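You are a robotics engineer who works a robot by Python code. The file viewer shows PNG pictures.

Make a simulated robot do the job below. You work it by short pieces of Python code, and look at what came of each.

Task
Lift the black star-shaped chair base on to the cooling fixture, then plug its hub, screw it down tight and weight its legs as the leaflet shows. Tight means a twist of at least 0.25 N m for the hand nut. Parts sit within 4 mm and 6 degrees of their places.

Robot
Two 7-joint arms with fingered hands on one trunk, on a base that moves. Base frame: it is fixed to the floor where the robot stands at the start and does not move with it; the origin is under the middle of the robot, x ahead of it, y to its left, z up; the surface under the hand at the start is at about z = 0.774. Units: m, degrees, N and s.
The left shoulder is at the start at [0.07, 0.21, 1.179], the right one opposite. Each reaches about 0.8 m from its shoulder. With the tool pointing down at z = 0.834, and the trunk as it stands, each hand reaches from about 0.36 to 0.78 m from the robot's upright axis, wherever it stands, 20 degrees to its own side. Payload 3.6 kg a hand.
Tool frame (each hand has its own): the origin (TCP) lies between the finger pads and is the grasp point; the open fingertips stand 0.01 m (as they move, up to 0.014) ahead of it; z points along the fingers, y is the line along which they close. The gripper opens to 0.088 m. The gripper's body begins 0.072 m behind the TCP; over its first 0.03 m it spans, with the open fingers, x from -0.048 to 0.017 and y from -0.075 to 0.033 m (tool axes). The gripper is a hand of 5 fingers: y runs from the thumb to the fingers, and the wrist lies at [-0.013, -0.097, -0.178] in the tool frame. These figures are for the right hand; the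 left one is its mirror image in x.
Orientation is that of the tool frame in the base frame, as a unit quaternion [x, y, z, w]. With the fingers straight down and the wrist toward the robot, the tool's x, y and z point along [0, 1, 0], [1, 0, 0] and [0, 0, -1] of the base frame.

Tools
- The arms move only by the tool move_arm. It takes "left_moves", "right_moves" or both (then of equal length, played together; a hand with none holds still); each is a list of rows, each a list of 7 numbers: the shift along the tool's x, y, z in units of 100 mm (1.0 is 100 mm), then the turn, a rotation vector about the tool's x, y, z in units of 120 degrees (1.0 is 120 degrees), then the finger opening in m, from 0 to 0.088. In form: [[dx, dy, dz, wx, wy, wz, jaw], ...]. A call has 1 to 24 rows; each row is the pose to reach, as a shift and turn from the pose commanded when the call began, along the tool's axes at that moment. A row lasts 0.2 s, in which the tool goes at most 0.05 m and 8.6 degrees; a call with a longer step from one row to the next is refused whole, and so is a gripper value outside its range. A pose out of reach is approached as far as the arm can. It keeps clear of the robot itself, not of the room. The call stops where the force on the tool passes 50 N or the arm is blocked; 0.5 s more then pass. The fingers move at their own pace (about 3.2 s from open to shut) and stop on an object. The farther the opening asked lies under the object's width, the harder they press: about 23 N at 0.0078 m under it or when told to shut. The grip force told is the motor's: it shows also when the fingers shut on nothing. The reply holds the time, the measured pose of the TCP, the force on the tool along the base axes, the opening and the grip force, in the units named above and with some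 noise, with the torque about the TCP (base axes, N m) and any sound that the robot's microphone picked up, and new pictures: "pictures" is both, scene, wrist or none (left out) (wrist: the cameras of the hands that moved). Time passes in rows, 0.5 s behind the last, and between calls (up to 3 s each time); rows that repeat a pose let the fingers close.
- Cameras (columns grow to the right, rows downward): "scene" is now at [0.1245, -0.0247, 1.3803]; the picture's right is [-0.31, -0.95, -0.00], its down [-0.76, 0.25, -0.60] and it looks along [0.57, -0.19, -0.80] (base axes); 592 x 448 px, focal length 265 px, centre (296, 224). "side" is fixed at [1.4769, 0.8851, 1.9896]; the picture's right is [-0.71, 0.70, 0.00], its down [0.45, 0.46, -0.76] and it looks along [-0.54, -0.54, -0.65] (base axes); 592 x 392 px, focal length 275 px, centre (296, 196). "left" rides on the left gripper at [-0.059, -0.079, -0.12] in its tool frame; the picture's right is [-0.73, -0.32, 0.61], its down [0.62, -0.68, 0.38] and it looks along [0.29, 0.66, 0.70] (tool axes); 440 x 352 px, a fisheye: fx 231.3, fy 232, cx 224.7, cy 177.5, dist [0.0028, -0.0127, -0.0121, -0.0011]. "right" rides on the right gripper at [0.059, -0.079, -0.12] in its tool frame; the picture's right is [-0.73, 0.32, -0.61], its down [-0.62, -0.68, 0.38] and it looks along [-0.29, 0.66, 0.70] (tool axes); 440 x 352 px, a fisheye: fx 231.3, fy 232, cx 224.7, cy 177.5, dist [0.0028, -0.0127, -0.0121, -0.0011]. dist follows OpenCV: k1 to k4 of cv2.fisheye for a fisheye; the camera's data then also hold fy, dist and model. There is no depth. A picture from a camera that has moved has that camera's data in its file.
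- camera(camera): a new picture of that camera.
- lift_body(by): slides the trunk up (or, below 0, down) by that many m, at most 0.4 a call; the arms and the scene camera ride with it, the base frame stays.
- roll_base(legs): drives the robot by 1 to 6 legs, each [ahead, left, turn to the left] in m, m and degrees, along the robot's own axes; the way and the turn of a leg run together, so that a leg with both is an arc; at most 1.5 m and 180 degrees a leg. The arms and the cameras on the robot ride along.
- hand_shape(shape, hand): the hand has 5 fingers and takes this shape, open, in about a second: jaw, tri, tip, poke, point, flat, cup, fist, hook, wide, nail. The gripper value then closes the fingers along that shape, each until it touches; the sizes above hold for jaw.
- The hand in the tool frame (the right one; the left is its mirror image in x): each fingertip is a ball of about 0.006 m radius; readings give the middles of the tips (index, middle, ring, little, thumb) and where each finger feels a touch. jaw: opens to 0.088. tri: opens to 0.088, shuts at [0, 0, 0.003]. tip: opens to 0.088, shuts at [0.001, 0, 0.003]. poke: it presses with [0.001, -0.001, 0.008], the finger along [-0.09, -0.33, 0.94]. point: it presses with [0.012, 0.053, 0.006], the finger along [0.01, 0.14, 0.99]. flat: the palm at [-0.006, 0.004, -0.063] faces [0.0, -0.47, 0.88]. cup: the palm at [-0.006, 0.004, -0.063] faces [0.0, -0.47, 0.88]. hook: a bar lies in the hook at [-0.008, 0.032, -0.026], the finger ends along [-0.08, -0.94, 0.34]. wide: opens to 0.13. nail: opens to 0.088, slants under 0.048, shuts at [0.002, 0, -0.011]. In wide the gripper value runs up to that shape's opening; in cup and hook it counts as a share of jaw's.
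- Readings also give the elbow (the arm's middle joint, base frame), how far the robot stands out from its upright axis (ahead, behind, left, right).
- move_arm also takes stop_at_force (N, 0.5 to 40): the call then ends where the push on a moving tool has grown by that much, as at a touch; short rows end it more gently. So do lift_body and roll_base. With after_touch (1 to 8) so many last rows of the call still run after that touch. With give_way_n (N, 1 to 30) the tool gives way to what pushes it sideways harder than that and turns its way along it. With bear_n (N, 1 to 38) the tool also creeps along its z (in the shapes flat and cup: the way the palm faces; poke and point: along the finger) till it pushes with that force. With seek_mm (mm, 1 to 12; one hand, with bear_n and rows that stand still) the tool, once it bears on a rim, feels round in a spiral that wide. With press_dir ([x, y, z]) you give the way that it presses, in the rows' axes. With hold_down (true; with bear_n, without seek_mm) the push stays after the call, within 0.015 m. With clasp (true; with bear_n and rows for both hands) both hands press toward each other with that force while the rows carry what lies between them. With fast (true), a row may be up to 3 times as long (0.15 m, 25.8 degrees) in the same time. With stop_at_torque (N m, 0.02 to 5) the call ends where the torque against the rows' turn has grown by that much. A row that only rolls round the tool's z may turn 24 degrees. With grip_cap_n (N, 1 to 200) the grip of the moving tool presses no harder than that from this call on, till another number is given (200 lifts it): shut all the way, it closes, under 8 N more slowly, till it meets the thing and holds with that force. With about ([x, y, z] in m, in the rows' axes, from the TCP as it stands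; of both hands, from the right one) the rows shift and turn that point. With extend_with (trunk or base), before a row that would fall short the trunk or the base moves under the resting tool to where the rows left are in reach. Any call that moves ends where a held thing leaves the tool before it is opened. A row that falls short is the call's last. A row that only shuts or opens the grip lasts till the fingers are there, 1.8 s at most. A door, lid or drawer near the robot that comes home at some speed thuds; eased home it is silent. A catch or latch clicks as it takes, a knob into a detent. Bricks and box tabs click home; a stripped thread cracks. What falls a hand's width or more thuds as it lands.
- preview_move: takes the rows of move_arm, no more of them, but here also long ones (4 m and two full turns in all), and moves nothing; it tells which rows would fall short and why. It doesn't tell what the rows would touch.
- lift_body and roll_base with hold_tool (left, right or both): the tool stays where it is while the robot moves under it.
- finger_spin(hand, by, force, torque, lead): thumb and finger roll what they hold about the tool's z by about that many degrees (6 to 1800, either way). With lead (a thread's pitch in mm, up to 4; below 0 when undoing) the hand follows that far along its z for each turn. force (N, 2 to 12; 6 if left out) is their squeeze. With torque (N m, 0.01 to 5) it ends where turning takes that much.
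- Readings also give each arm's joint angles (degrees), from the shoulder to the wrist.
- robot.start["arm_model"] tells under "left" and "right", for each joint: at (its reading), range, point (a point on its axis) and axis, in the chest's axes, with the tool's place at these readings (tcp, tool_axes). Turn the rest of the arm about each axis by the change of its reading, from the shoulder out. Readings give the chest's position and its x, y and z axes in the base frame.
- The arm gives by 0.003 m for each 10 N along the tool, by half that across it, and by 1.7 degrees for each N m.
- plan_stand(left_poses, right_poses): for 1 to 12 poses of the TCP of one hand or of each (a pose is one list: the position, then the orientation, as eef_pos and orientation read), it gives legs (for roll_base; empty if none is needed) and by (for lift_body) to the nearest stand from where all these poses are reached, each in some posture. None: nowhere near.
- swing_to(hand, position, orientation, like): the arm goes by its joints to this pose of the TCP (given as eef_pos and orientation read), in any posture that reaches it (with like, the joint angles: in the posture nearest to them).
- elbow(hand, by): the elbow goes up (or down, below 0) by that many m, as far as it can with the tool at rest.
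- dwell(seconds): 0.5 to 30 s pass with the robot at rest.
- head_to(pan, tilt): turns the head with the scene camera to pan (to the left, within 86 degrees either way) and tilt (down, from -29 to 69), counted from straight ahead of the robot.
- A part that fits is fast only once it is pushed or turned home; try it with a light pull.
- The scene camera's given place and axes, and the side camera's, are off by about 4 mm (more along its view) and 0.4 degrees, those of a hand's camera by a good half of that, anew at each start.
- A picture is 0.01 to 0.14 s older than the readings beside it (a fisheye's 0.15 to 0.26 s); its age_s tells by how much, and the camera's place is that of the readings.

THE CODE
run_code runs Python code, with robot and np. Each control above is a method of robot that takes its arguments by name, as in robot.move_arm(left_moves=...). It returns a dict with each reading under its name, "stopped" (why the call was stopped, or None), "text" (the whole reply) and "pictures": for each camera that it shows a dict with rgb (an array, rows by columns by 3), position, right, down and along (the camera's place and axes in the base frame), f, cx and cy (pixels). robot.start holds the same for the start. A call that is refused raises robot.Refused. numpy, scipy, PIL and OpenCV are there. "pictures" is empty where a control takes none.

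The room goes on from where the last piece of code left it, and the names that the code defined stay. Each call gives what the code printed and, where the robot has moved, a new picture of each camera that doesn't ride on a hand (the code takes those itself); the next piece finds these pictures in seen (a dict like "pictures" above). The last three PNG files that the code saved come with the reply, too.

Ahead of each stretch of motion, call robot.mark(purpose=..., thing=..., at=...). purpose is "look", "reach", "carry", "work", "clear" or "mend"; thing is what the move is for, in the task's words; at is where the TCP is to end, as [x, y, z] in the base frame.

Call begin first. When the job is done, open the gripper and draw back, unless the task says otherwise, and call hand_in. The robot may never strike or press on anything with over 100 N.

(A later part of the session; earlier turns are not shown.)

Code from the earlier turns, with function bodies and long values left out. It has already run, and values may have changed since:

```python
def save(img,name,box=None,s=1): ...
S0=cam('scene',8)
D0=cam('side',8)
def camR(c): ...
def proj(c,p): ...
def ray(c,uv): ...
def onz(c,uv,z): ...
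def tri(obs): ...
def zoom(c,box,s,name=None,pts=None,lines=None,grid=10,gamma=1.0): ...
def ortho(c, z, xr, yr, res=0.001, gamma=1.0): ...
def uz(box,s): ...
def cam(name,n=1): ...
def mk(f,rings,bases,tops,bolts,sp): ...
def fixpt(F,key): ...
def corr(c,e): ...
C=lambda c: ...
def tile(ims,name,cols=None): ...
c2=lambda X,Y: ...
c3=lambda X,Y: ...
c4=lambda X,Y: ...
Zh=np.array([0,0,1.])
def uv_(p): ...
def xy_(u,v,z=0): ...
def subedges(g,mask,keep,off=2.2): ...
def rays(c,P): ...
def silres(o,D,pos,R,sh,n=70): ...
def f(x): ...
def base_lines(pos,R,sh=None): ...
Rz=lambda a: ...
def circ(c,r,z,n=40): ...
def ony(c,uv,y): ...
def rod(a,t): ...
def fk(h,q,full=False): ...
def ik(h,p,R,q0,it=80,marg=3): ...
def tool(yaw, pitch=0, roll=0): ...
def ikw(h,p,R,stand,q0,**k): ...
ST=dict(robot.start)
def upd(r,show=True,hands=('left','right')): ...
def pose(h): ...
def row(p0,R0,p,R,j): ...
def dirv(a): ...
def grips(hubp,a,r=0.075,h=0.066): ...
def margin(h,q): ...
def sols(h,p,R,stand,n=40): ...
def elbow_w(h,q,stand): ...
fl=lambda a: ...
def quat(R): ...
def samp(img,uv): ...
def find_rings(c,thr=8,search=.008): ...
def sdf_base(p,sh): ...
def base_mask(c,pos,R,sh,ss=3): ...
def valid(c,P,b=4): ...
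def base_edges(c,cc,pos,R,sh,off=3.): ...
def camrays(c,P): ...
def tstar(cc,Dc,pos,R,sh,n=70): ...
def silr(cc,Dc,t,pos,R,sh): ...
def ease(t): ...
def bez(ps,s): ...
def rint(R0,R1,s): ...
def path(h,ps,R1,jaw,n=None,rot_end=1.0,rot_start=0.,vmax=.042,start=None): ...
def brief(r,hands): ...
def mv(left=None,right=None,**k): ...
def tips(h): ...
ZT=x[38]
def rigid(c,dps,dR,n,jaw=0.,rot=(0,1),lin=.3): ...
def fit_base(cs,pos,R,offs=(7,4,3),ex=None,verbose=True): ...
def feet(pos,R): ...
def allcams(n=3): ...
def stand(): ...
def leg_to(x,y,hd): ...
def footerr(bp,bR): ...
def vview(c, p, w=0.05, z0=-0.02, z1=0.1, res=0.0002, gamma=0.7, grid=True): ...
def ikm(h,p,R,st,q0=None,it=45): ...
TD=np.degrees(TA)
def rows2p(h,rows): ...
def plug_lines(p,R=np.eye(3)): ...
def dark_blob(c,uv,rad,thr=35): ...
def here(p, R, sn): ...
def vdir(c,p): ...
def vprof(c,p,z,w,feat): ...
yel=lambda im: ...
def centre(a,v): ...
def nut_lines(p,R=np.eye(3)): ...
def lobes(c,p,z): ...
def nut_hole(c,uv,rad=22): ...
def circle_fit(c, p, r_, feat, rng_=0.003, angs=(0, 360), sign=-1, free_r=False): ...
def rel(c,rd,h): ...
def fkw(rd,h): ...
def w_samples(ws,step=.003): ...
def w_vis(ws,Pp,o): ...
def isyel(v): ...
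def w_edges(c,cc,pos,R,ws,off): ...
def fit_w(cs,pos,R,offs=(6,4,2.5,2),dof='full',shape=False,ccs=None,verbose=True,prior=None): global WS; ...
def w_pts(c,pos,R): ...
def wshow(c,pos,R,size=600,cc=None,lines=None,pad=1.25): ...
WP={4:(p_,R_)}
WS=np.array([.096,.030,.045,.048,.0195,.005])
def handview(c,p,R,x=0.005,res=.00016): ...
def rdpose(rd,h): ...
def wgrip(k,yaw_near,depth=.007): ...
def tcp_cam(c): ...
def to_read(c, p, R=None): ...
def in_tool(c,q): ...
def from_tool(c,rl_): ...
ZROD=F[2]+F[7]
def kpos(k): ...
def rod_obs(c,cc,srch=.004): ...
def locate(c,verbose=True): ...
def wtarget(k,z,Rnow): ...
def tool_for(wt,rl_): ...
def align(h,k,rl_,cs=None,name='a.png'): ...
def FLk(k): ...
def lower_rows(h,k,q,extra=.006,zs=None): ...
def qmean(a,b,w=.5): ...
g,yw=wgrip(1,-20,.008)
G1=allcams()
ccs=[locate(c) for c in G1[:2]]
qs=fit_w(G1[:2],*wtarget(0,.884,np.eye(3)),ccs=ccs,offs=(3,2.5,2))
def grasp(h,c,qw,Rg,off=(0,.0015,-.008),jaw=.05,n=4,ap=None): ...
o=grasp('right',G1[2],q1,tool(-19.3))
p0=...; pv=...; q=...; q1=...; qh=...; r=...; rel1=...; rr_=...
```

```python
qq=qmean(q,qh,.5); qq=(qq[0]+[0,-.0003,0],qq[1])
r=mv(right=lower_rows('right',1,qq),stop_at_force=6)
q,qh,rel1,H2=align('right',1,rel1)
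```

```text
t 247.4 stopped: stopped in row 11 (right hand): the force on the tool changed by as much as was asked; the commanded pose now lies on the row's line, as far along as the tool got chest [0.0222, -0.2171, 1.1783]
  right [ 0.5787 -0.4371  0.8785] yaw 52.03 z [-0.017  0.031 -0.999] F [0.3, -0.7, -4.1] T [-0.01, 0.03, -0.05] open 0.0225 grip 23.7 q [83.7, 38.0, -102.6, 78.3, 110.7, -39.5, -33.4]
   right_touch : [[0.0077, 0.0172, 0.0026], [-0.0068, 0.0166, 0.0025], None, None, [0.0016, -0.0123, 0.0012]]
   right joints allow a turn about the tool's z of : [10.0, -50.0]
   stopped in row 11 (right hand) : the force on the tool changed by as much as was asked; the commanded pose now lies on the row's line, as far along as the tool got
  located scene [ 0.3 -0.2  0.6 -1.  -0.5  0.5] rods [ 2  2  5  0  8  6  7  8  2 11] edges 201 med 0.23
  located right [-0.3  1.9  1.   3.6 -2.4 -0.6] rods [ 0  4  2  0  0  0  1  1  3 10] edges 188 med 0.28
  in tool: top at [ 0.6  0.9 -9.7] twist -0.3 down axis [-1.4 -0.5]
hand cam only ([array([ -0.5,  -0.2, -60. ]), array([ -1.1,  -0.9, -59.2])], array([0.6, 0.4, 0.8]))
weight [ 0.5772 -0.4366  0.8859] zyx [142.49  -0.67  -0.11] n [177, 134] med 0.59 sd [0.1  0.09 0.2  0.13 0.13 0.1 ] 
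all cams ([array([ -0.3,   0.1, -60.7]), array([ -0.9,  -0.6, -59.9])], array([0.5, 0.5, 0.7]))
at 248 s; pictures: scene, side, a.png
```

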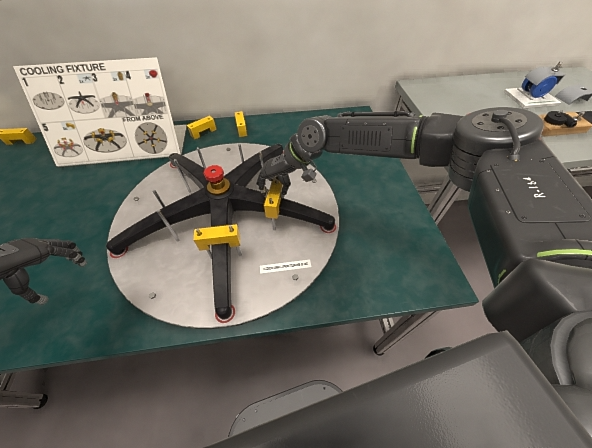

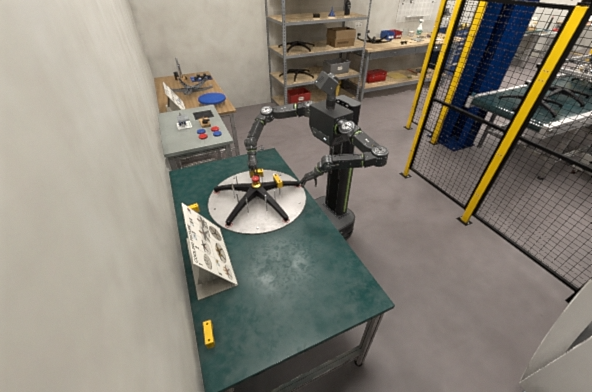

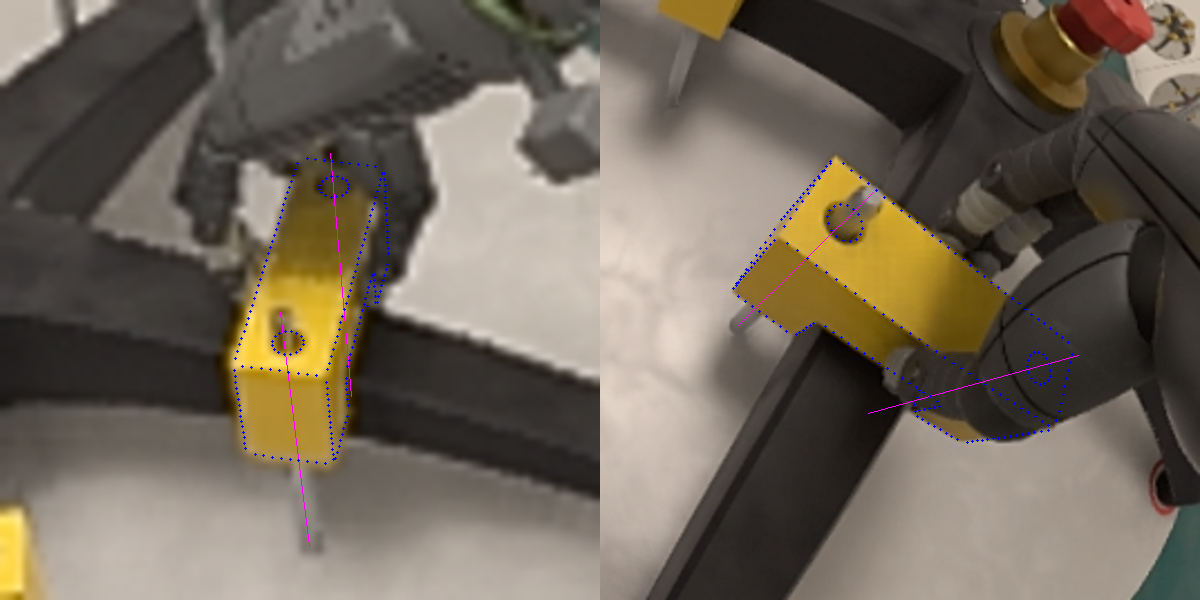

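```python
def st_uv(u,v,hd,z): p=xy_(u,v); return (p[0],p[1],TD+hd,z)
def umax(hd,cl=.035): a=np.radians(hd); return .39-cl-max(-.062*np.cos(a)-y*np.sin(a) for y in(-.115,.115))
print([(hd,round(umax(hd),3)) for hd in(0,10,20,30)])
print('wall',uv_(onz(C(G1[0]),(420,171),0)),uv_(onz(C(S0),(500,158),0)),uv_(onz(C(D0),(160,125),0)),'edge',uv_(onz(C(G1[0]),(200,344),ZT)),uv_(onz(C(G1[0]),(400,313),ZT)))
g3=WP[3][0]-.008*Zh; g4=WP[4][0]-.008*Zh; g5=WP[5][0]-.008*Zh
def M(h,p,R,st): return int(ikm(h,p,R,st)[1])
def pk(h,k,R,st): return min(M(h,kpos(k)+.95*Zh,R,st),M(h,kpos(k)+.877*Zh,R,st))
for z in(1.178,1.11):
  for hd in(0,10,20):
    for v in(-.1,-.03,.04,.11,.18):
        st=st_uv(umax(hd),v,hd,z)
        print(z,hd,v,'W4R',[M('right',g4,tool(75.6,0,r_),st) for r_ in(35,45)],'k3',[pk('right',3,tool(15.8,0,r_),st) for r_ in(35,45)],'| W3R',[M('right',g3,tool(12.8,p_),st) for p_ in(8,15,22)],'k2',[pk('right',2,tool(-56.2,p_),st) for p_ in(8,15,22)],'k3',pk('right',3,tool(15.8,15),st))
```

```text
[(0, np.float64(0.417)), (10, np.float64(0.396)), (20, np.float64(0.374)), (30, np.float64(0.351))]
wall [ 1.5941 -1.3361] [ 1.8432 -1.5229] [ 1.3865 -3.3131] edge [ 0.3819 -0.0127] [ 0.3864 -0.4678]
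1.178 0 -0.1 W4R [-577, -491] k3 [40, 43] | W3R [-426, -359, -271] k2 [5, 1, -2] k3 20
1.178 0 -0.03 W4R [-558, -600] k3 [34, 37] | W3R [-220, -210, -174] k2 [2, -1, -4] k3 19
1.178 0 0.04 W4R [-542, -586] k3 [30, 34] | W3R [-277, -164, -134] k2 [0, -4, -9] k3 12
1.178 0 0.11 W4R [-527, -574] k3 [30, 35] | W3R [-191, -81, -31] k2 [-2, -7, -13] k3 9
1.178 0 0.18 W4R [-521, -572] k3 [33, 34] | W3R [-66, -216, -188] k2 [-1, -5, -10] k3 9
1.178 10 -0.1 W4R [-563, -613] k3 [35, 38] | W3R [-376, -267, -232] k2 [2, 0, -3] k3 18
1.178 10 -0.03 W4R [-532, -581] k3 [29, 33] | W3R [-280, -139, -173] k2 [0, -4, -8] k3 14
1.178 10 0.04 W4R [-509, -559] k3 [26, 31] | W3R [-247, -52, -169] k2 [-4, -8, -13] k3 8
1.178 10 0.11 W4R [-494, -547] k3 [27, 32] | W3R [-208, -99, -38] k2 [-8, -12, -18] k3 6
1.178 10 0.18 W4R [-489, -547] k3 [30, 34] | W3R [-40, -112, -54] k2 [-2, -5, -9] k3 7
1.178 20 -0.1 W4R [-533, -584] k3 [31, 34] | W3R [-326, -176, -235] k2 [0, -3, -6] k3 17
1.178 20 -0.03 W4R [-503, -554] k3 [26, 29] | W3R [-247, -78, -163] k2 [-5, -8, -11] k3 10
1.178 20 0.04 W4R [-479, -534] k3 [24, 28] | W3R [-198, -60, 2] k2 [-12, -14, -17] k3 5
1.178 20 0.11 W4R [-465, -522] k3 [25, 30] | W3R [-90, 0, 8] k2 [-11, -15, -20] k3 3
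1.178 20 0.18 W4R [-460, -523] k3 [28, 19] | W3R [-127, -11, 3] k2 [7, 2, -3] k3 6
1.11 0 -0.1 W4R [-489, -417] k3 [38, 39] | W3R [-309, -305, -187] k2 [9, 6, 2] k3 22
1.11 0 -0.03 W4R [-476, -404] k3 [31, 34] | W3R [-270, -245, -89] k2 [6, 3, 0] k3 16
1.11 0 0.04 W4R [-459, -383] k3 [28, 31] | W3R [-225, -116, -5] k2 [2, 0, -4] k3 10
1.11 0 0.11 W4R [-443, -372] k3 [27, 31] | W3R [-184, -5, 9] k2 [-1, -5, -10] k3 6
1.11 0 0.18 W4R [-438, -372] k3 [30, 30] | W3R [-145, 0, 10] k2 [-4, -7, -10] k3 7
1.11 10 -0.1 W4R [-488, -414] k3 [33, 35] | W3R [-313, -265, -141] k2 [5, 2, 0] k3 20
1.11 10 -0.03 W4R [-452, -376] k3 [27, 29] | W3R [-84, -111, -3] k2 [1, -1, -4] k3 12
1.11 10 0.04 W4R [-427, -352] k3 [24, 27] | W3R [-82, 7, 16] k2 [-3, -6, -9] k3 6
1.11 10 0.11 W4R [-410, -340] k3 [24, 28] | W3R [2, 15, 21] k2 [-10, -13, -17] k3 3
1.11 10 0.18 W4R [-405, -342] k3 [28, 31] | W3R [3, 15, 20] k2 [-9, -11, -13] k3 4
1.11 20 -0.1 W4R [-455, -507] k3 [29, 30] | W3R [-94, -206, -83] k2 [0, -1, -4] k3 17
1.11 20 -0.03 W4R [-422, -344] k3 [23, 26] | W3R [-98, 5, 15] k2 [-4, -6, -9] k3 8
1.11 20 0.04 W4R [-394, -321] k3 [21, 25] | W3R [7, 18, 22] k2 [-13, -14, -16] k3 2
1.11 20 0.11 W4R [-378, -313] k3 [23, 27] | W3R [14, 22, 27] k2 [-17, -21, -25] k3 1
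1.11 20 0.18 W4R [-373, -319] k3 [27, 18] | W3R [13, 21, 25] k2 [5, 1, -3] k3 3
at 248 s; pictures: none, as the robot has not moved
```

```python
def umax(hd,cl=.035): a=np.radians(hd); return .386-cl-max(-.062*np.cos(a)-y*np.sin(a) for y in(-.115,.115))
z=1.11
print('right')
for hd in(5,20):
    for v in(-.15,-.08,0,.08,.16):
        st=st_uv(umax(hd),v,hd,z)
        print(hd,v,'A',[M('right',g4,tool(75.6,0,r_),st) for r_ in(-25,-35,-45)],'k3',pk('right',3,tool(15.8,0,-35),st),'k2',pk('right',2,tool(123.8,0,-35),st),'| B',[M('right',g4,tool(-104.4,0,r_),st) for r_ in(30,40,50)],'k2',pk('right',2,tool(-56.2,0,40),st),'k3',pk('right',3,tool(15.8,0,40),st))
print('left')
for hd in(-5,-20):
    for v in(-.3,-.22,-.14,-.06):
        st=st_uv(umax(hd),v,hd,z)
        print(hd,v,'A',[M('left',g4,tool(-104.4,0,r_),st) for r_ in(25,35,45)],'k2',pk('left',2,tool(-56.2,0,35),st),'| B',[M('left',g4,tool(75.6,0,r_),st) for r_ in(-30,-40,-50)],'k2',pk('left',2,tool(-56.2,0,-40),st),'k3',pk('left',3,tool(15.8,0,-40),st),'W3',[M('left',g3,tool(12.8,p_),st) for p_ in(5,12)])
print('W5 left')
for hd in(-5,-20,-30):
    for v in(.4,.47,.54,.6):
        st=st_uv(umax(hd),v,hd,z); print(hd,v,[M('left',g5,tool(-24.4,p_),st) for p_ in(5,10,15,20)],[M('left',g5,tool(-24.4,p_),st[:3]+(1.03,)) for p_ in(5,10,15,20)])
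```

```text
right
5 -0.15 A [-336, -275, -27] k3 3 k2 31 | B [-185, -162, -197] k2 -8 k3 43
5 -0.08 A [-290, -240, -39] k3 10 k2 21 | B [-330, -45, -35] k2 -3 k3 35
5 0 A [-293, -122, -52] k3 11 k2 13 | B [-194, -76, 6] k2 -3 k3 29
5 0.08 A [-265, -83, -25] k3 8 k2 3 | B [-65, 13, 20] k2 0 k3 28
5 0.16 A [-365, -306, -228] k3 2 k2 -6 | B [2, 17, 25] k2 6 k3 31
20 -0.15 A [-281, -175, 3] k3 10 k2 25 | B [-337, -292, -219] k2 -10 k3 36
20 -0.08 A [-234, -69, 12] k3 9 k2 18 | B [-232, -131, 2] k2 -5 k3 29
20 0 A [-168, -55, 12] k3 6 k2 9 | B [-2, 9, 18] k2 -6 k3 24
20 0.08 A [-228, -64, -6] k3 0 k2 0 | B [15, 11, 23] k2 -1 k3 25
20 0.16 A [-379, -277, -102] k3 -2 k2 -10 | B [18, 16, 28] k2 7 k3 29
left
-5 -0.3 A [-233, -82, 13] k2 2 | B [-207, -124, -5] k2 31 k3 7 W3 [-51, 11]
-5 -0.22 A [-63, -46, 16] k2 8 | B [-259, -62, -118] k2 28 k3 0 W3 [1, 15]
-5 -0.14 A [-132, -29, 9] k2 11 | B [-288, -275, -215] k2 29 k3 -3 W3 [-46, 8]
-5 -0.06 A [-149, -164, -103] k2 10 | B [-339, -452, -427] k2 34 k3 -3 W3 [-27, -19]
-20 -0.3 A [-201, 5, 22] k2 -2 | B [-78, 7, 11] k2 29 k3 8 W3 [9, 21]
-20 -0.22 A [-161, 14, 27] k2 0 | B [-135, -35, 0] k2 24 k3 -1 W3 [18, 26]
-20 -0.14 A [-22, 11, 25] k2 6 | B [-241, -273, -254] k2 24 k3 -6 W3 [17, 24]
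-20 -0.06 A [-142, -45, 15] k2 9 | B [-417, -303, -242] k2 28 k3 -5 W3 [4, 14]
W5 left
-5 0.4 [-231, -242, -86, -182] [-230, -48, -79, 3]
-5 0.47 [-89, -75, -117, -46] [-57, -74, 6, 16]
-5 0.54 [-90, -60, -89, -1] [-33, -31, 10, 19]
-5 0.6 [-94, -80, -113, -36] [-55, -71, 7, 17]
-20 0.4 [-85, -84, -190, -81] [-67, -92, 2, 13]
-20 0.47 [-209, -93, 0, 10] [-69, 8, 18, 25]
-20 0.54 [-172, -6, 10, 17] [0, 15, 23, 29]
-20 0.6 [-39, -16, 9, 17] [0, 15, 23, 29]
-30 0.4 [-280, -121, -207, -157] [-217, -154, -2, 10]
-30 0.47 [-50, -87, 1, 11] [-59, 9, 19, 25]
-30 0.54 [-94, 2, 13, 19] [6, 18, 26, 31]
-30 0.6 [-77, 6, 15, 21] [9, 20, 27, 33]
at 248 s; pictures: none, as the robot has not moved
```

```python
SC=np.array(st_uv(.368,.12,20,1.11)); print(SC)
R4=tool(-104.4,0,30)
for nm,p,R in[('g4',g4,R4),('g4up',g4+.1*Zh,R4),('mid',np.array([.95,-.42,.95]),tool(-45,0,30)),('k3up',kpos(3)+.95*Zh,tool(15.8,0,30)),('k3',kpos(3)+.877*Zh,tool(15.8,0,30)),('g3',g3,tool(12.8,8)),('g3up',g3+.1*Zh,tool(12.8,8))]:
    q_,m_=ikm('right',p,R,SC); e_=elbow_w('right',q_,SC); print(nm,q_.round(),round(m_),e_,uv_(e_))
pR,RR=here(g4+[-.01,0,.068+.075],R4,SC[:3]); print(pR)
p0=pose('right')[0]
rr_=path('right',[p0+[0,0,.1],p0+[0,-.05,.11],pR+[0,.08,.03],pR],RR,.052,n=24,rot_start=.04)
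print(max(np.linalg.norm(np.diff(np.array(rr_)[:,3:6],axis=0),axis=1))*120)
print(robot.preview_move(right_moves=rr_)['text'].split('\n')[0])
```

```text
[ 0.3868 -0.0147 -0.2424  1.11  ]
g4 [  79.   35. -108.   39.   53.  -63.  140.] 17 [ 0.7138 -0.3768  1.0499] [ 0.8001 -0.1065]
g4up [  96.   40. -121.   52.   62.  -70.  139.] 11 [ 0.705  -0.4011  1.1236] [ 0.8002 -0.1324]
mid [ 91.  80. -94. 105.  57. -53.  93.] 28 [ 0.5358 -0.5209  1.1107] [ 0.683  -0.3034]
k3up [ 78.  89. -80. 121. 106. -44.  19.] 23 [ 0.4872 -0.5304  1.1083] [ 0.6406 -0.329 ]
k3 [ 63.  87. -79. 119. 103. -34.  14.] 25 [ 0.4957 -0.5289  1.0948] [ 0.6481 -0.3247]
g3 [ 70.  33. -76.  31.  97. -35. -27.] 9 [ 0.7123 -0.368   1.0266] [ 0.7956 -0.0988]
g3up [ 84.  41. -89.  45.  98. -41. -13.] 23 [ 0.7028 -0.4028  1.0854] [ 0.7988 -0.1348]
[ 0.5877 -0.8182  0.9407]
9.68502232722186
every row is in reach
at 249 s; pictures: scene, side
```

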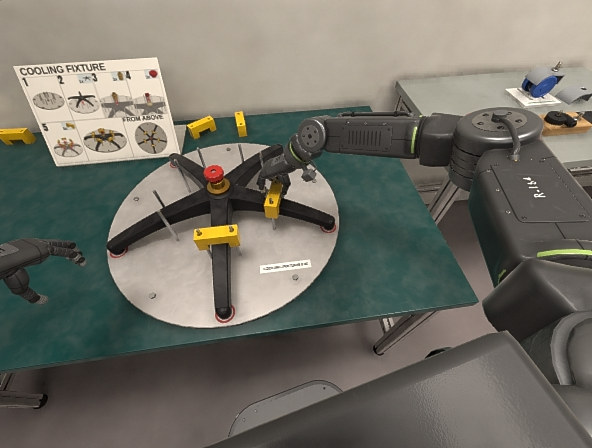

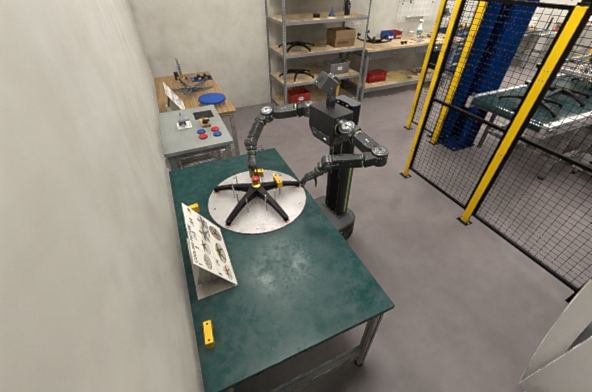

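```python
def trap(t,a=.12):
    t=float(np.clip(t,0,1)); v=1/(1-a)
    return v*t*t/(2*a) if t<a else (1-v*(1-t)**2/(2*a) if t>1-a else v*(t-a/2))
def path2(h,ps,R1,jaw,n,rs=0.,re=1.,a=.1):
    rows=path(h,ps,R1,jaw,n=n); w=np.array(rows[-1][3:6])
    for i,r_ in enumerate(rows): r_[3:6]=fl(w*trap(((i+1)/n-rs)/(re-rs),a))
    A_=np.vstack([np.zeros(7),rows]); print('max step',np.linalg.norm(np.diff(A_[:,:3],axis=0),axis=1).max()/10,np.linalg.norm(np.diff(A_[:,3:6],axis=0),axis=1).max()*120)
    return rows
robot.mark(purpose='clear',thing='leg weight',at=fl(pose('right')[0]+[0,0,.06]))
r=mv(right=[[0,0,.01,0,0,0,.052]]*4)
robot.mark(purpose='reach',thing='leg weight',at=fl(g4))
p0=pose('right')[0]
rr_=path2('right',[p0+[0,0,.11],p0+[0,-.04,.12],pR+[0,.08,.04],pR+[0,0,.01]],RR,.07,24,rs=.06,a=.07)
print(rows2p('right',rr_)[:9],np.linalg.norm(np.array(rr_)[:9,3:6],axis=1)*120)
pv=robot.preview_move(right_moves=rr_)['text'].split('\n')[0]; print(pv)
```

```text
t 249.9 stopped: None chest [0.0207, -0.2173, 1.1787]
  right [ 0.5772 -0.4361  0.8791] yaw 52.03 z [-0.017  0.031 -0.999] F [-0.1, -0.1, -0.4] T [-0.02, -0.01, 0.03] open 0.0512 grip 0.1 q [83.4, 37.9, -102.5, 78.2, 110.7, -39.4, -33.6]
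   left_mean force : [-0.24, 0.18, -0.15]
   right_mean force : [0.29, -0.06, -0.19]
   right joints allow a turn about the tool's z of : [10.0, -50.0]
max step 0.026144385251757135 7.926679235172868
[[ 0.5772 -0.4362  0.8861]
 [ 0.5772 -0.4365  0.8957]
 [ 0.5772 -0.4376  0.9079]
 [ 0.5773 -0.4403  0.9223]
 [ 0.5774 -0.4463  0.9382]
 [ 0.5777 -0.4577  0.9536]
 [ 0.5781 -0.4749  0.9656]
 [ 0.5788 -0.4961  0.9736]
 [ 0.5795 -0.5197  0.9784]] [ 0.      0.787   6.1076 14.0334 21.9601 29.8868 37.8134 45.7401 53.6668]
every row is in reach
at 250 s; pictures: scene, side
```

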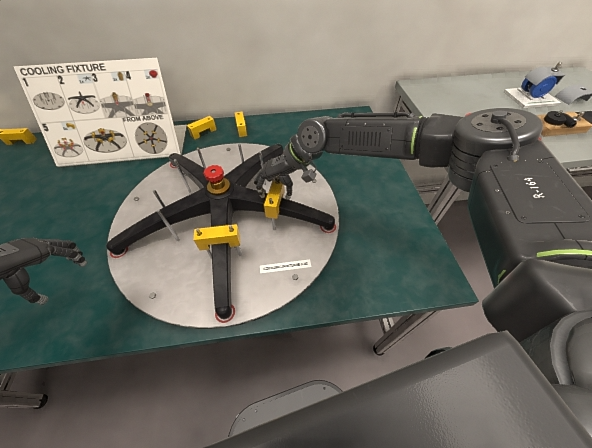

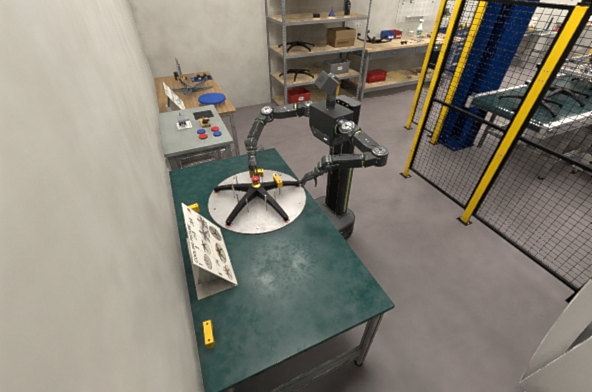

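```python
r=mv(right=rr_); print('elbow',r['right_elbow'])
J0=allcams()
ccs=[locate(c) for c in J0[:1]]; qs=fit_w(J0[:1],*wtarget(1,.885,np.eye(3)),ccs=ccs,offs=(3,2.5,2),dof='flat'); print(kpos(1))
if r['stopped'] is None and np.linalg.norm(pose('right')[0]-pR)<.02:
    r=upd(robot.hand_shape(shape='jaw',hand='right'),False)
    r=upd(robot.roll_base(legs=[leg_to(*SC[:3])]),False); brief(r,['left','right']); print(stand(),uv_(stand()),'elbows',r['right_elbow'],r['left_elbow'])
    J1=allcams()
    zoom(C(J1[2]),(0,0,440,352),2.5,'r.png',gamma=.7,grid=0,pts=[WP[3][0],WP[4][0]]); zoom(C(J1[3]),(170,80,380,260),5,'d.png',gamma=.7,grid=0)
```

```text
t 255.3 stopped: None chest [0.0205, -0.2175, 1.176]
  right [ 0.5885 -0.8163  0.95  ] yaw -114.06 z [ 0.453 -0.205 -0.868] F [-0.6, 0.2, 0.4] T [0.04, -0.01, 0.02] open 0.0705 grip 0.0 q [85.6, 45.5, -97.8, 58.4, 45.8, -77.8, 137.0]
   right joints allow a turn about the tool's z of : [30.0, -170.0]
elbow [0.2455, -0.6725, 1.1541]
  located scene [-0.3 -0.1  2.  -0.6 -0.4  0. ] rods [ 3  4  5  0 11  6  7  8  4 12] edges 209 med 0.24
weight [ 0.5779 -0.4363  0.885 ] zyx [-37.97   0.     0.  ] n [204] med 0.58 sd [0.21 0.15 0.2 ] 
[ 0.5774 -0.4359  0.    ]
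t 259.3 stopped: None chest [0.4038, -0.0128, 1.1754]
  left [0.8405 0.2808 0.9598] yaw -40.35 z [ 0.002  0.005 -1.   ] F [-0.2, 0.8, 0.6] T [-0.03, -0.01, -0.01] open 0.0629 grip 0.0 q [60.8, 86.3, -66.9, 122.2, 88.4, -48.9, -5.7]
  right [ 1.0625 -0.5099  0.9515] yaw -104.36 z [ 0.477 -0.128 -0.869] F [0.1, 0.8, 0.7] T [0.01, 0.01, 0.0] open 0.0879 grip 0.1 q [85.6, 45.5, -97.8, 58.5, 45.7, -77.9, 137.1]
[ 0.4021 -0.0157 -0.1   ] [0.3827 0.1244] elbows [0.7031, -0.4222, 1.153] [0.5197, 0.4981, 1.1641]
at 259 s; pictures: scene, side, r.png, d.png
```

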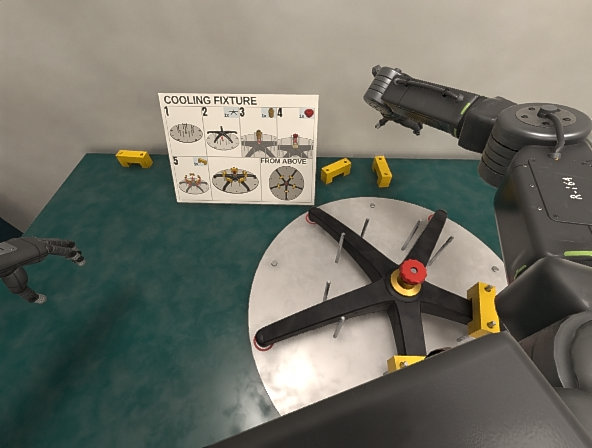

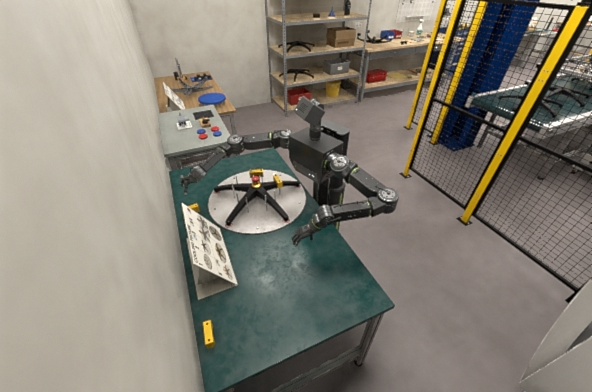

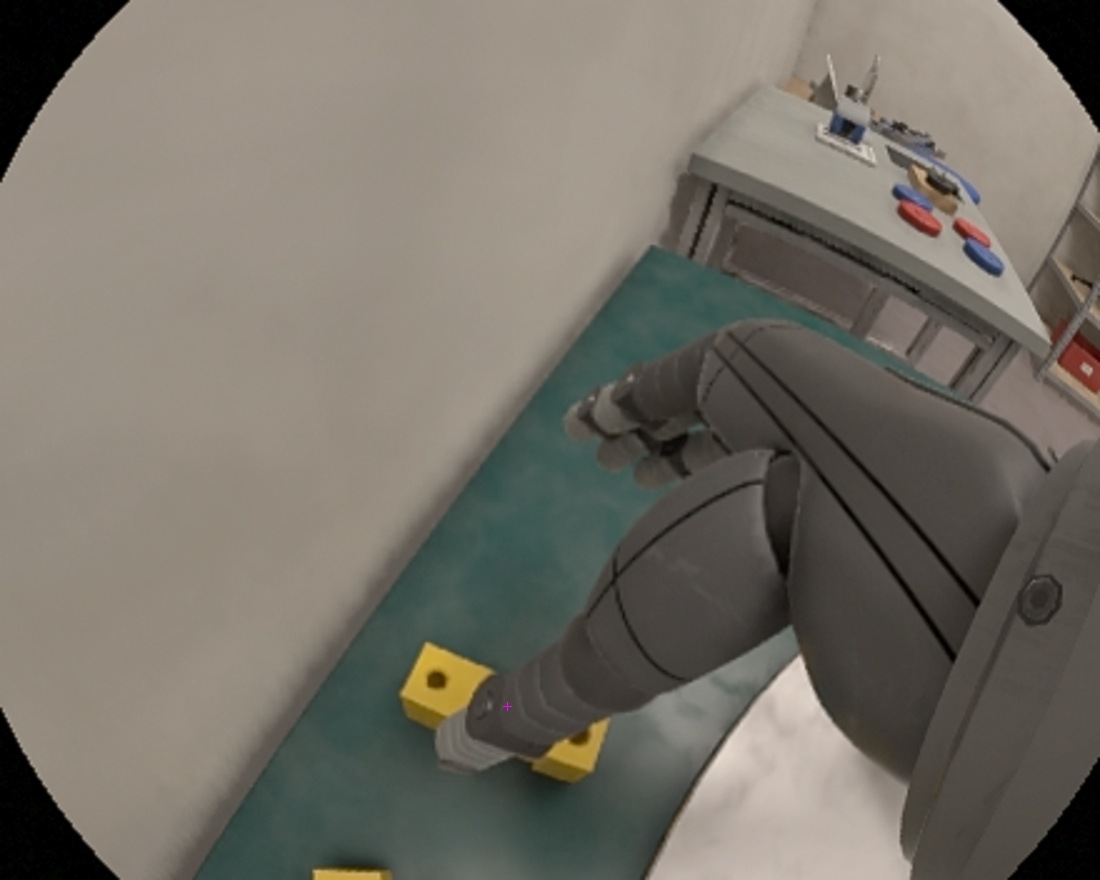

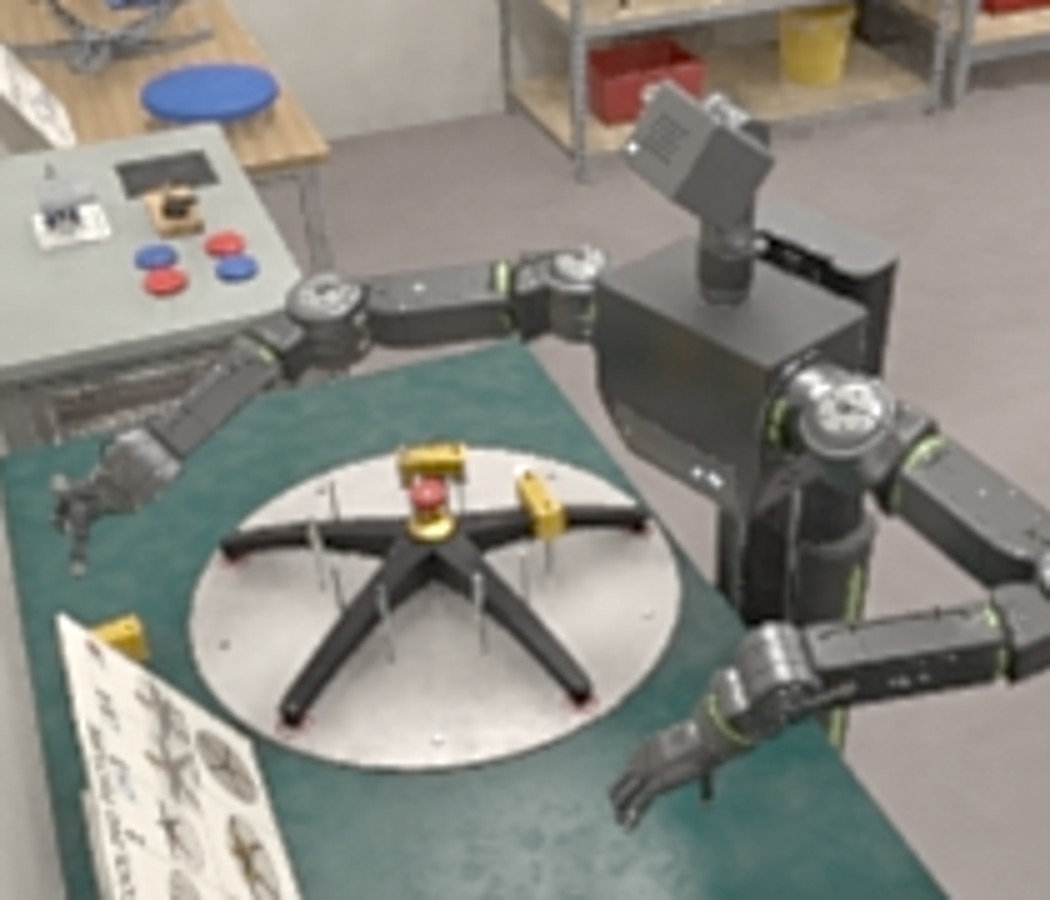

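```python
s0=stand()
for z in(1.175,1.14,1.12):
    st=(s0[0],s0[1],s0[2],z); print(z,[(ikm('right',p,R,st)[0][3].round(),elbow_w('right',ikm('right',p,R,st)[0],st)[2].round(3)) for p,R in[(g4,R4),(g3,tool(12.8,8)),(g3,tool(12.8,12))]])
q4=fit_w([J1[0],J1[2]],*WP[4],dof='flat'); q3=fit_w([J1[0]],*WP[3],dof='flat',offs=(3,2)); q5=fit_w([J1[0]],*WP[5],dof='flat',offs=(3,2))
r=upd(robot.lift_body(by=-0.055),False); brief(r,['left','right'])
t_=g4+[0,0,.042]
rr_=path('right',[t_],R4,.056,n=6)
pv=robot.preview_move(right_moves=rr_)['text'].split('\n')[0]; print(pv)
if pv.startswith('every'):
    r=mv(right=rr_); print('elbow',r['right_elbow'])
    J2=allcams(); q4=fit_w([J2[2]],*WP[4],dof='xyzyaw',offs=(8,6,4,2.5,2)); in_tool(J2[2],q4); print(r['right_fingertips'])
    wshow(J2[2],*q4,size=700,pad=1.5).save('r.png')
```

```text
1.175 [(np.float64(32.0), np.float64(1.066)), (np.float64(24.0), np.float64(1.058)), (np.float64(31.0), np.float64(1.048))]
1.14 [(np.float64(43.0), np.float64(1.065)), (np.float64(37.0), np.float64(1.041)), (np.float64(42.0), np.float64(1.033))]
1.12 [(np.float64(47.0), np.float64(1.062)), (np.float64(42.0), np.float64(1.033)), (np.float64(46.0), np.float64(1.025))]
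weight [ 1.0592 -0.5095  0.8057] zyx [-13.28   0.     0.  ] n [215, 123] med 1.11 sd [0.1  0.11 0.17] 
weight [ 1.1087 -0.3713  0.8053] zyx [-76.95   0.     0.  ] n [217] med 0.49 sd [0.19 0.2  0.27] 
weight [1.3837 0.2558 0.8062] zyx [65.74  0.    0.  ] n [216] med 0.54 sd [0.24 0.18 0.33] 
t 260.5 stopped: None chest [0.4018, -0.0141, 1.1208]
  left [0.8398 0.2817 0.9064] yaw -40.35 z [ 0.002  0.005 -1.   ] F [-0.6, -0.2, -0.1] T [-0.01, -0.03, 0.02] open 0.0629 grip 0.1 q [60.0, 86.4, -66.0, 122.2, 88.5, -49.0, -5.8]
  right [ 1.0626 -0.5096  0.8963] yaw -104.36 z [ 0.479 -0.128 -0.868] F [0.0, -0.5, -0.1] T [0.0, -0.02, 0.01] open 0.0879 grip 0.0 q [85.7, 45.5, -97.9, 58.5, 45.8, -77.9, 137.1]
every row is in reach
t 262.2 stopped: None chest [0.402, -0.0141, 1.1208]
  right [ 1.0588 -0.5091  0.8386] yaw -104.38 z [ 0.488 -0.124 -0.864] F [0.2, -0.7, -1.0] T [-0.01, -0.01, 0.03] open 0.0577 grip 0.0 q [79.1, 44.1, -97.4, 55.8, 43.4, -72.8, 141.4]
   right joints allow a turn about the tool's z of : [30.0, -160.0]
elbow [0.6992, -0.4185, 1.0713]
weight [ 1.0587 -0.5083  0.8063] zyx [-14.24   0.     0.  ] n [122] med 0.54 sd [0.08 0.09 0.22 0.14] 
  in tool: top at [-18.8  -1.1  29.5] twist -0.1 down axis [-28.9   0.1]
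[[0.0052, 0.0333, 0.0038], [-0.0089, 0.0338, 0.0034], [-0.0231, 0.0349, -0.0002], [-0.0362, 0.0363, -0.0104], [-0.0004, -0.0344, 0.0033]]
at 262 s; pictures: scene, side, r.png
```

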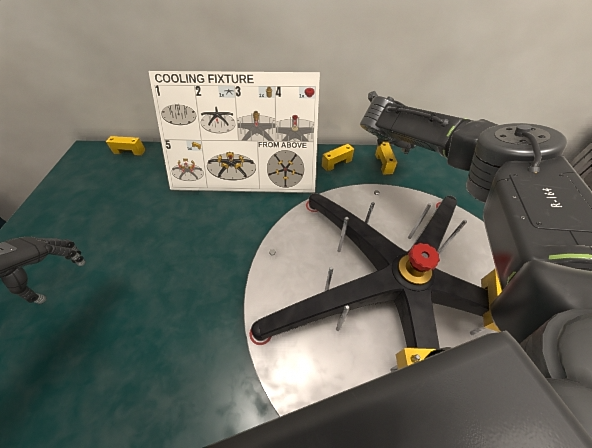

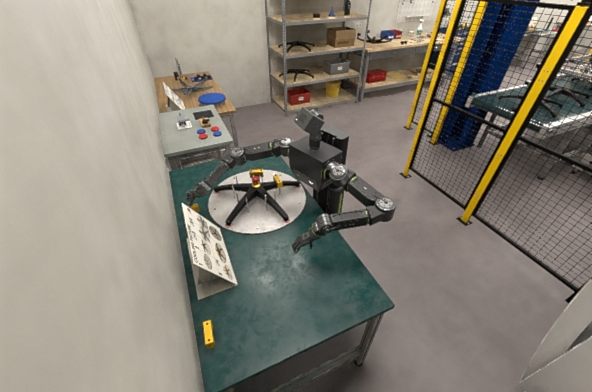

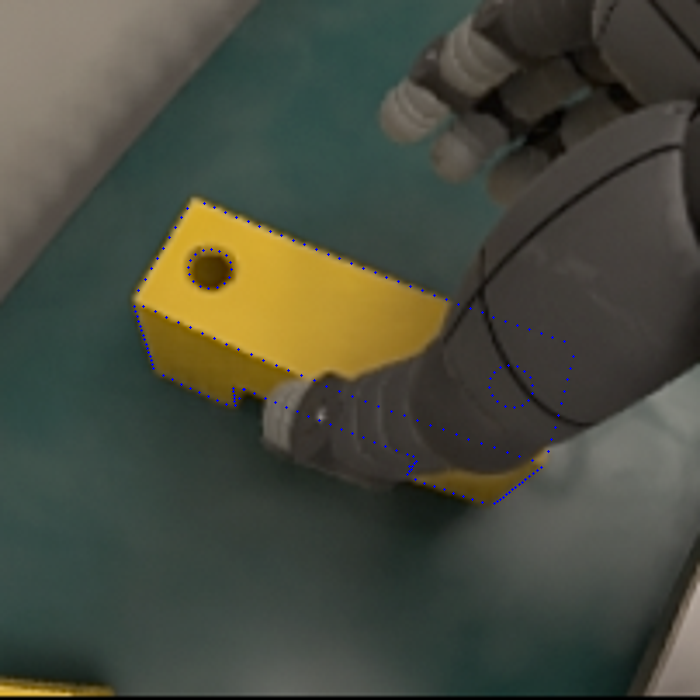

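```python
o=grasp('right',J2[2],q4,tool(-104.3,0,29),off=(.003,0,-.0085),jaw=.048,n=5); print(ST['right_elbow'],ST['right_fingertips'])
if o:
    q4,rel4=o
    robot.mark(purpose='carry',thing='leg weight',at=fl(kpos(3)+.876*Zh))
    p0=pose('right')[0]; r=mv(right=path('right',[p0+[0,0,.025]],None,0.,n=4))
    G5=cam('right',3); q4=fit_w([G5],*from_tool(G5,rel4),dof='full',offs=(12,8,6,4,2.5,2)); rel4=in_tool(G5,q4); print(r['right_fingertips'])
    S5=cam('scene',3); tile([wshow(G5,*q4,pad=1.4),wshow(S5,*q4,pad=1.8)],'a.png')
```

```text
t 264.3 stopped: None chest [0.402, -0.014, 1.1208]
  right [ 1.0604 -0.506   0.7943] yaw -104.41 z [ 0.471 -0.117 -0.874] F [-0.3, 0.2, -0.4] T [-0.01, -0.01, 0.02] open 0.0471 grip 0.2 q [74.1, 39.4, -96.6, 47.2, 43.2, -68.1, 140.9]
   right joints allow a turn about the tool's z of : [20.0, -100.0]
weight [ 1.0593 -0.508   0.807 ] zyx [-14.45   0.     0.  ] n [107] med 0.55 sd [0.1  0.19 0.26 0.13] 
  in tool: top at [  3.5   0.  -11.6] twist -0.0 down axis [-27.8   0.2]
t 265.9 stopped: None chest [0.402, -0.0144, 1.1208]
  right [ 1.0593 -0.5084  0.7975] yaw -104.21 z [ 0.469 -0.117 -0.875] F [-0.3, -3.0, 0.0] T [-0.08, 0.05, 0.17] open 0.0248 grip 23.1 q [74.3, 39.9, -96.6, 48.1, 43.0, -68.5, 140.9]
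   left_mean force : [-0.16, -0.07, -0.06]
   right_mean force : [-0.31, -1.28, 0.22]
   right_touch : [[0.0044, 0.0168, 0.0031], [-0.0095, 0.0165, 0.0025], [-0.0228, 0.0163, 0.0009], [-0.0364, 0.016, -0.0095], [-0.0003, -0.0142, 0.0023]]
   right joints allow a turn about the tool's z of : [20.0, -110.0]
weight [ 1.0592 -0.5091  0.807 ] zyx [-14.18  -0.12   0.18] n [117] med 0.56 sd [0.14 0.11 0.16 0.18 0.26 0.17] 
  in tool: top at [ 2.6  0.3 -8.2] twist -0.1 down axis [-27.7  -0. ]
[0.7121, -0.4023, 1.0499] [[0.0052, 0.0182, 0.0028], [-0.0102, 0.0196, 0.004], [-0.0234, 0.0198, -0.0002], [-0.036, 0.019, -0.0097], [0.0008, -0.018, 0.0023]]
t 267.3 stopped: None chest [0.4042, -0.0155, 1.1207]
  right [ 1.0591 -0.5075  0.8217] yaw -104.07 z [ 0.468 -0.115 -0.876] F [-0.6, -0.1, -7.8] T [0.02, 0.01, 0.02] open 0.0215 grip 23.4 q [77.9, 42.2, -98.4, 52.5, 44.7, -71.2, 140.7]
   right_touch : [[0.0041, 0.016, 0.0038], [-0.009, 0.0146, 0.0032], [-0.0226, 0.0134, 0.0001], [-0.0355, 0.0133, -0.0094], [0.0008, -0.0152, 0.0015]]
   right joints allow a turn about the tool's z of : [20.0, -160.0]
weight [ 1.0603 -0.5076  0.8296] zyx [-18.     2.06   1.7 ] n [124] med 0.57 sd [0.14 0.09 0.15 0.17 0.26 0.16] 
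  in tool: top at [ 2.8  0.2 -7.1] twist 4.3 down axis [-29.3  -1.6]
[[0.0038, 0.0188, 0.0039], [-0.0091, 0.0186, 0.0031], [-0.0228, 0.0184, -0.0001], [-0.0362, 0.0173, -0.0111], [0.0011, -0.0179, 0.0019]]
at 267 s; pictures: scene, side, g.png, a.png
```

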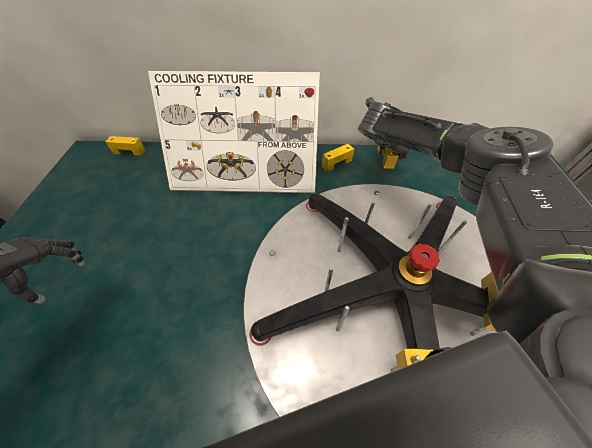

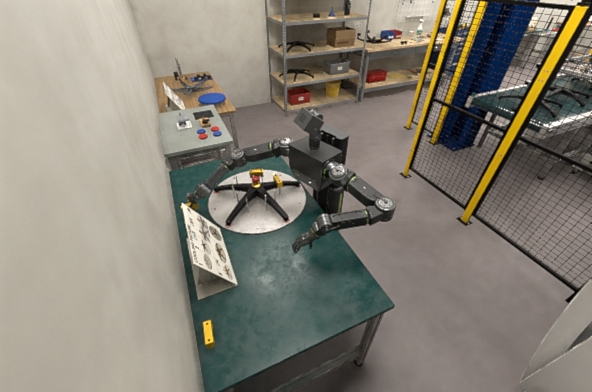

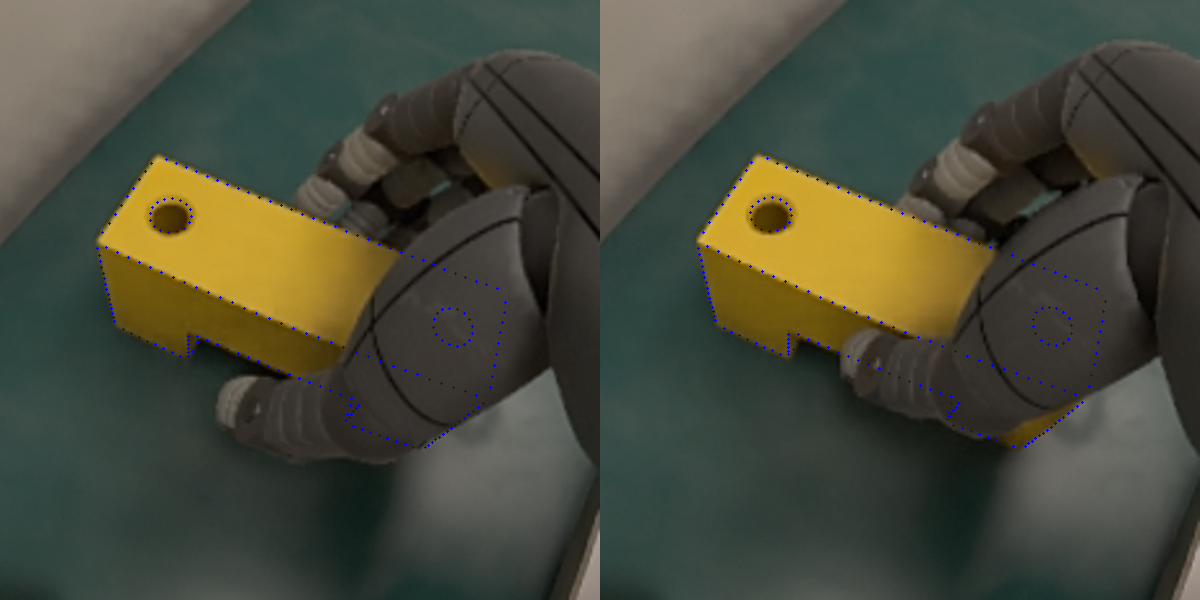

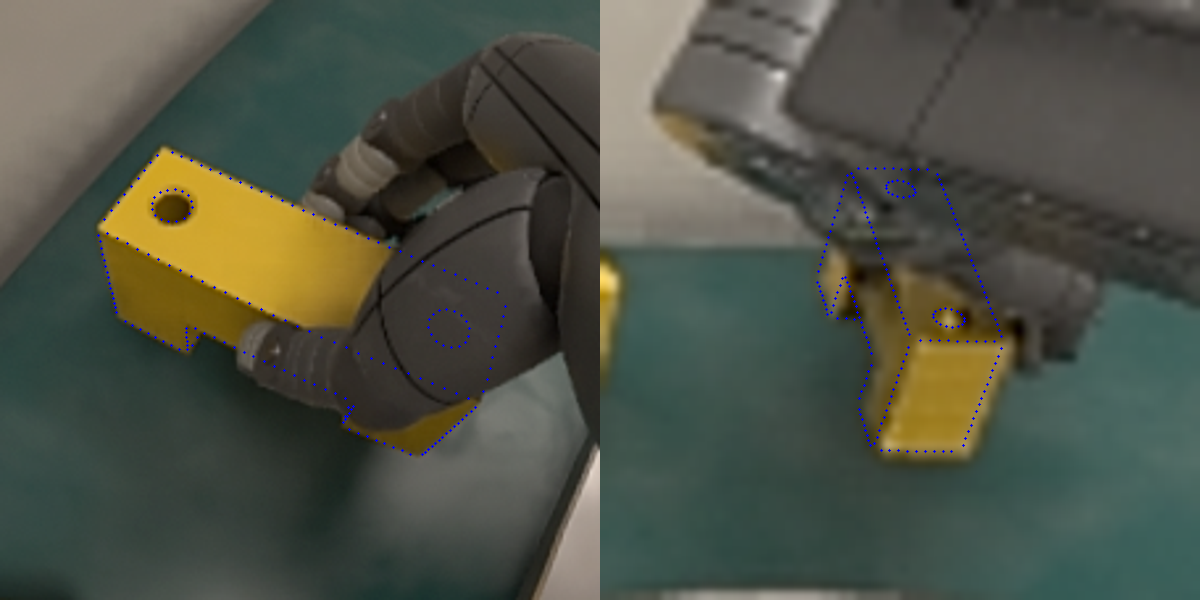

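```python
tp,tR=tool_for(wtarget(3,ZROD+.045+.013,Rz(124)@q4[1]),rel4); p0=pose('right')[0]
rr_=path2('right',[p0+[0,0,.08],p0+[-.06,.03,.16],tp+[.04,-.04,.04],tp],tR,0.,21,rs=.04,re=.96,a=.15)
print(rows2p('right',rr_)[::2])
pv=robot.preview_move(right_moves=rr_)['text'].split('\n')[0]; print(pv)
if pv.startswith('every'):
    r=mv(right=rr_); print(r['right_elbow']); q,qh,rel4,H1=align('right',3,rel4)
```

```text
max step 0.02758326801750684 7.524919095857184
[[ 1.0589 -0.5074  0.8292]
 [ 1.0554 -0.5053  0.8534]
 [ 1.0429 -0.4967  0.8861]
 [ 1.0183 -0.4771  0.9189]
 [ 0.9845 -0.4473  0.9447]
 [ 0.9466 -0.4115  0.9617]
 [ 0.9088 -0.374   0.9703]
 [ 0.8744 -0.3387  0.9718]
 [ 0.8461 -0.3091  0.9677]
 [ 0.8257 -0.2877  0.96  ]
 [ 0.8144 -0.2761  0.9517]]
every row is in reach
t 272.0 stopped: None chest [0.4026, -0.014, 1.1214]
  right [ 0.8143 -0.2756  0.952 ] yaw 19.24 z [-0.151  0.489 -0.859] F [0.3, 0.4, -7.0] T [-0.01, -0.01, 0.0] open 0.0209 grip 22.4 q [87.8, 91.4, -92.5, 123.5, 110.2, -42.4, 12.0]
   right_touch : [[0.0062, 0.0148, 0.0045], [-0.0099, 0.015, 0.0034], [-0.0219, 0.0143, 0.0001], [-0.0366, 0.0141, -0.0108], [0.0006, -0.0151, 0.0027]]
   right joints allow a turn about the tool's z of : [120.0, -80.0]
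[0.4887, -0.5305, 1.1158]
  located scene [ 0.3 -0.4  1.6 -1.1  0.6  0.9] rods [ 3  0  4  0 11 12  2 12  9 12] edges 219 med 0.2
  located right [-0.2  0.7 -0.5  1.8  6.1 -1.7] rods [ 0  0  0  0  0  0  3 10 12  4] edges 105 med 0.44
  in tool: top at [ 2.2 -0.3 -7. ] twist 2.3 down axis [-28.7  -0. ]
hand cam only ([array([ 1.3, -1. , 14.1]), array([-0.1, -1.4, 14.6])], array([ 0.8, -1.4,  1.2]))
weight [ 0.8146 -0.2778  0.9592] zyx [106.46   0.88  -1.11] n [175, 125] med 0.85 sd [0.12 0.11 0.2  0.2  0.15 0.13] 
all cams ([array([ 1.2, -0.9, 13.6]), array([ 0.4, -1.2, 12.4])], array([-0.5, -1.3,  0.7]))
at 272 s; pictures: scene, side, a.png
```

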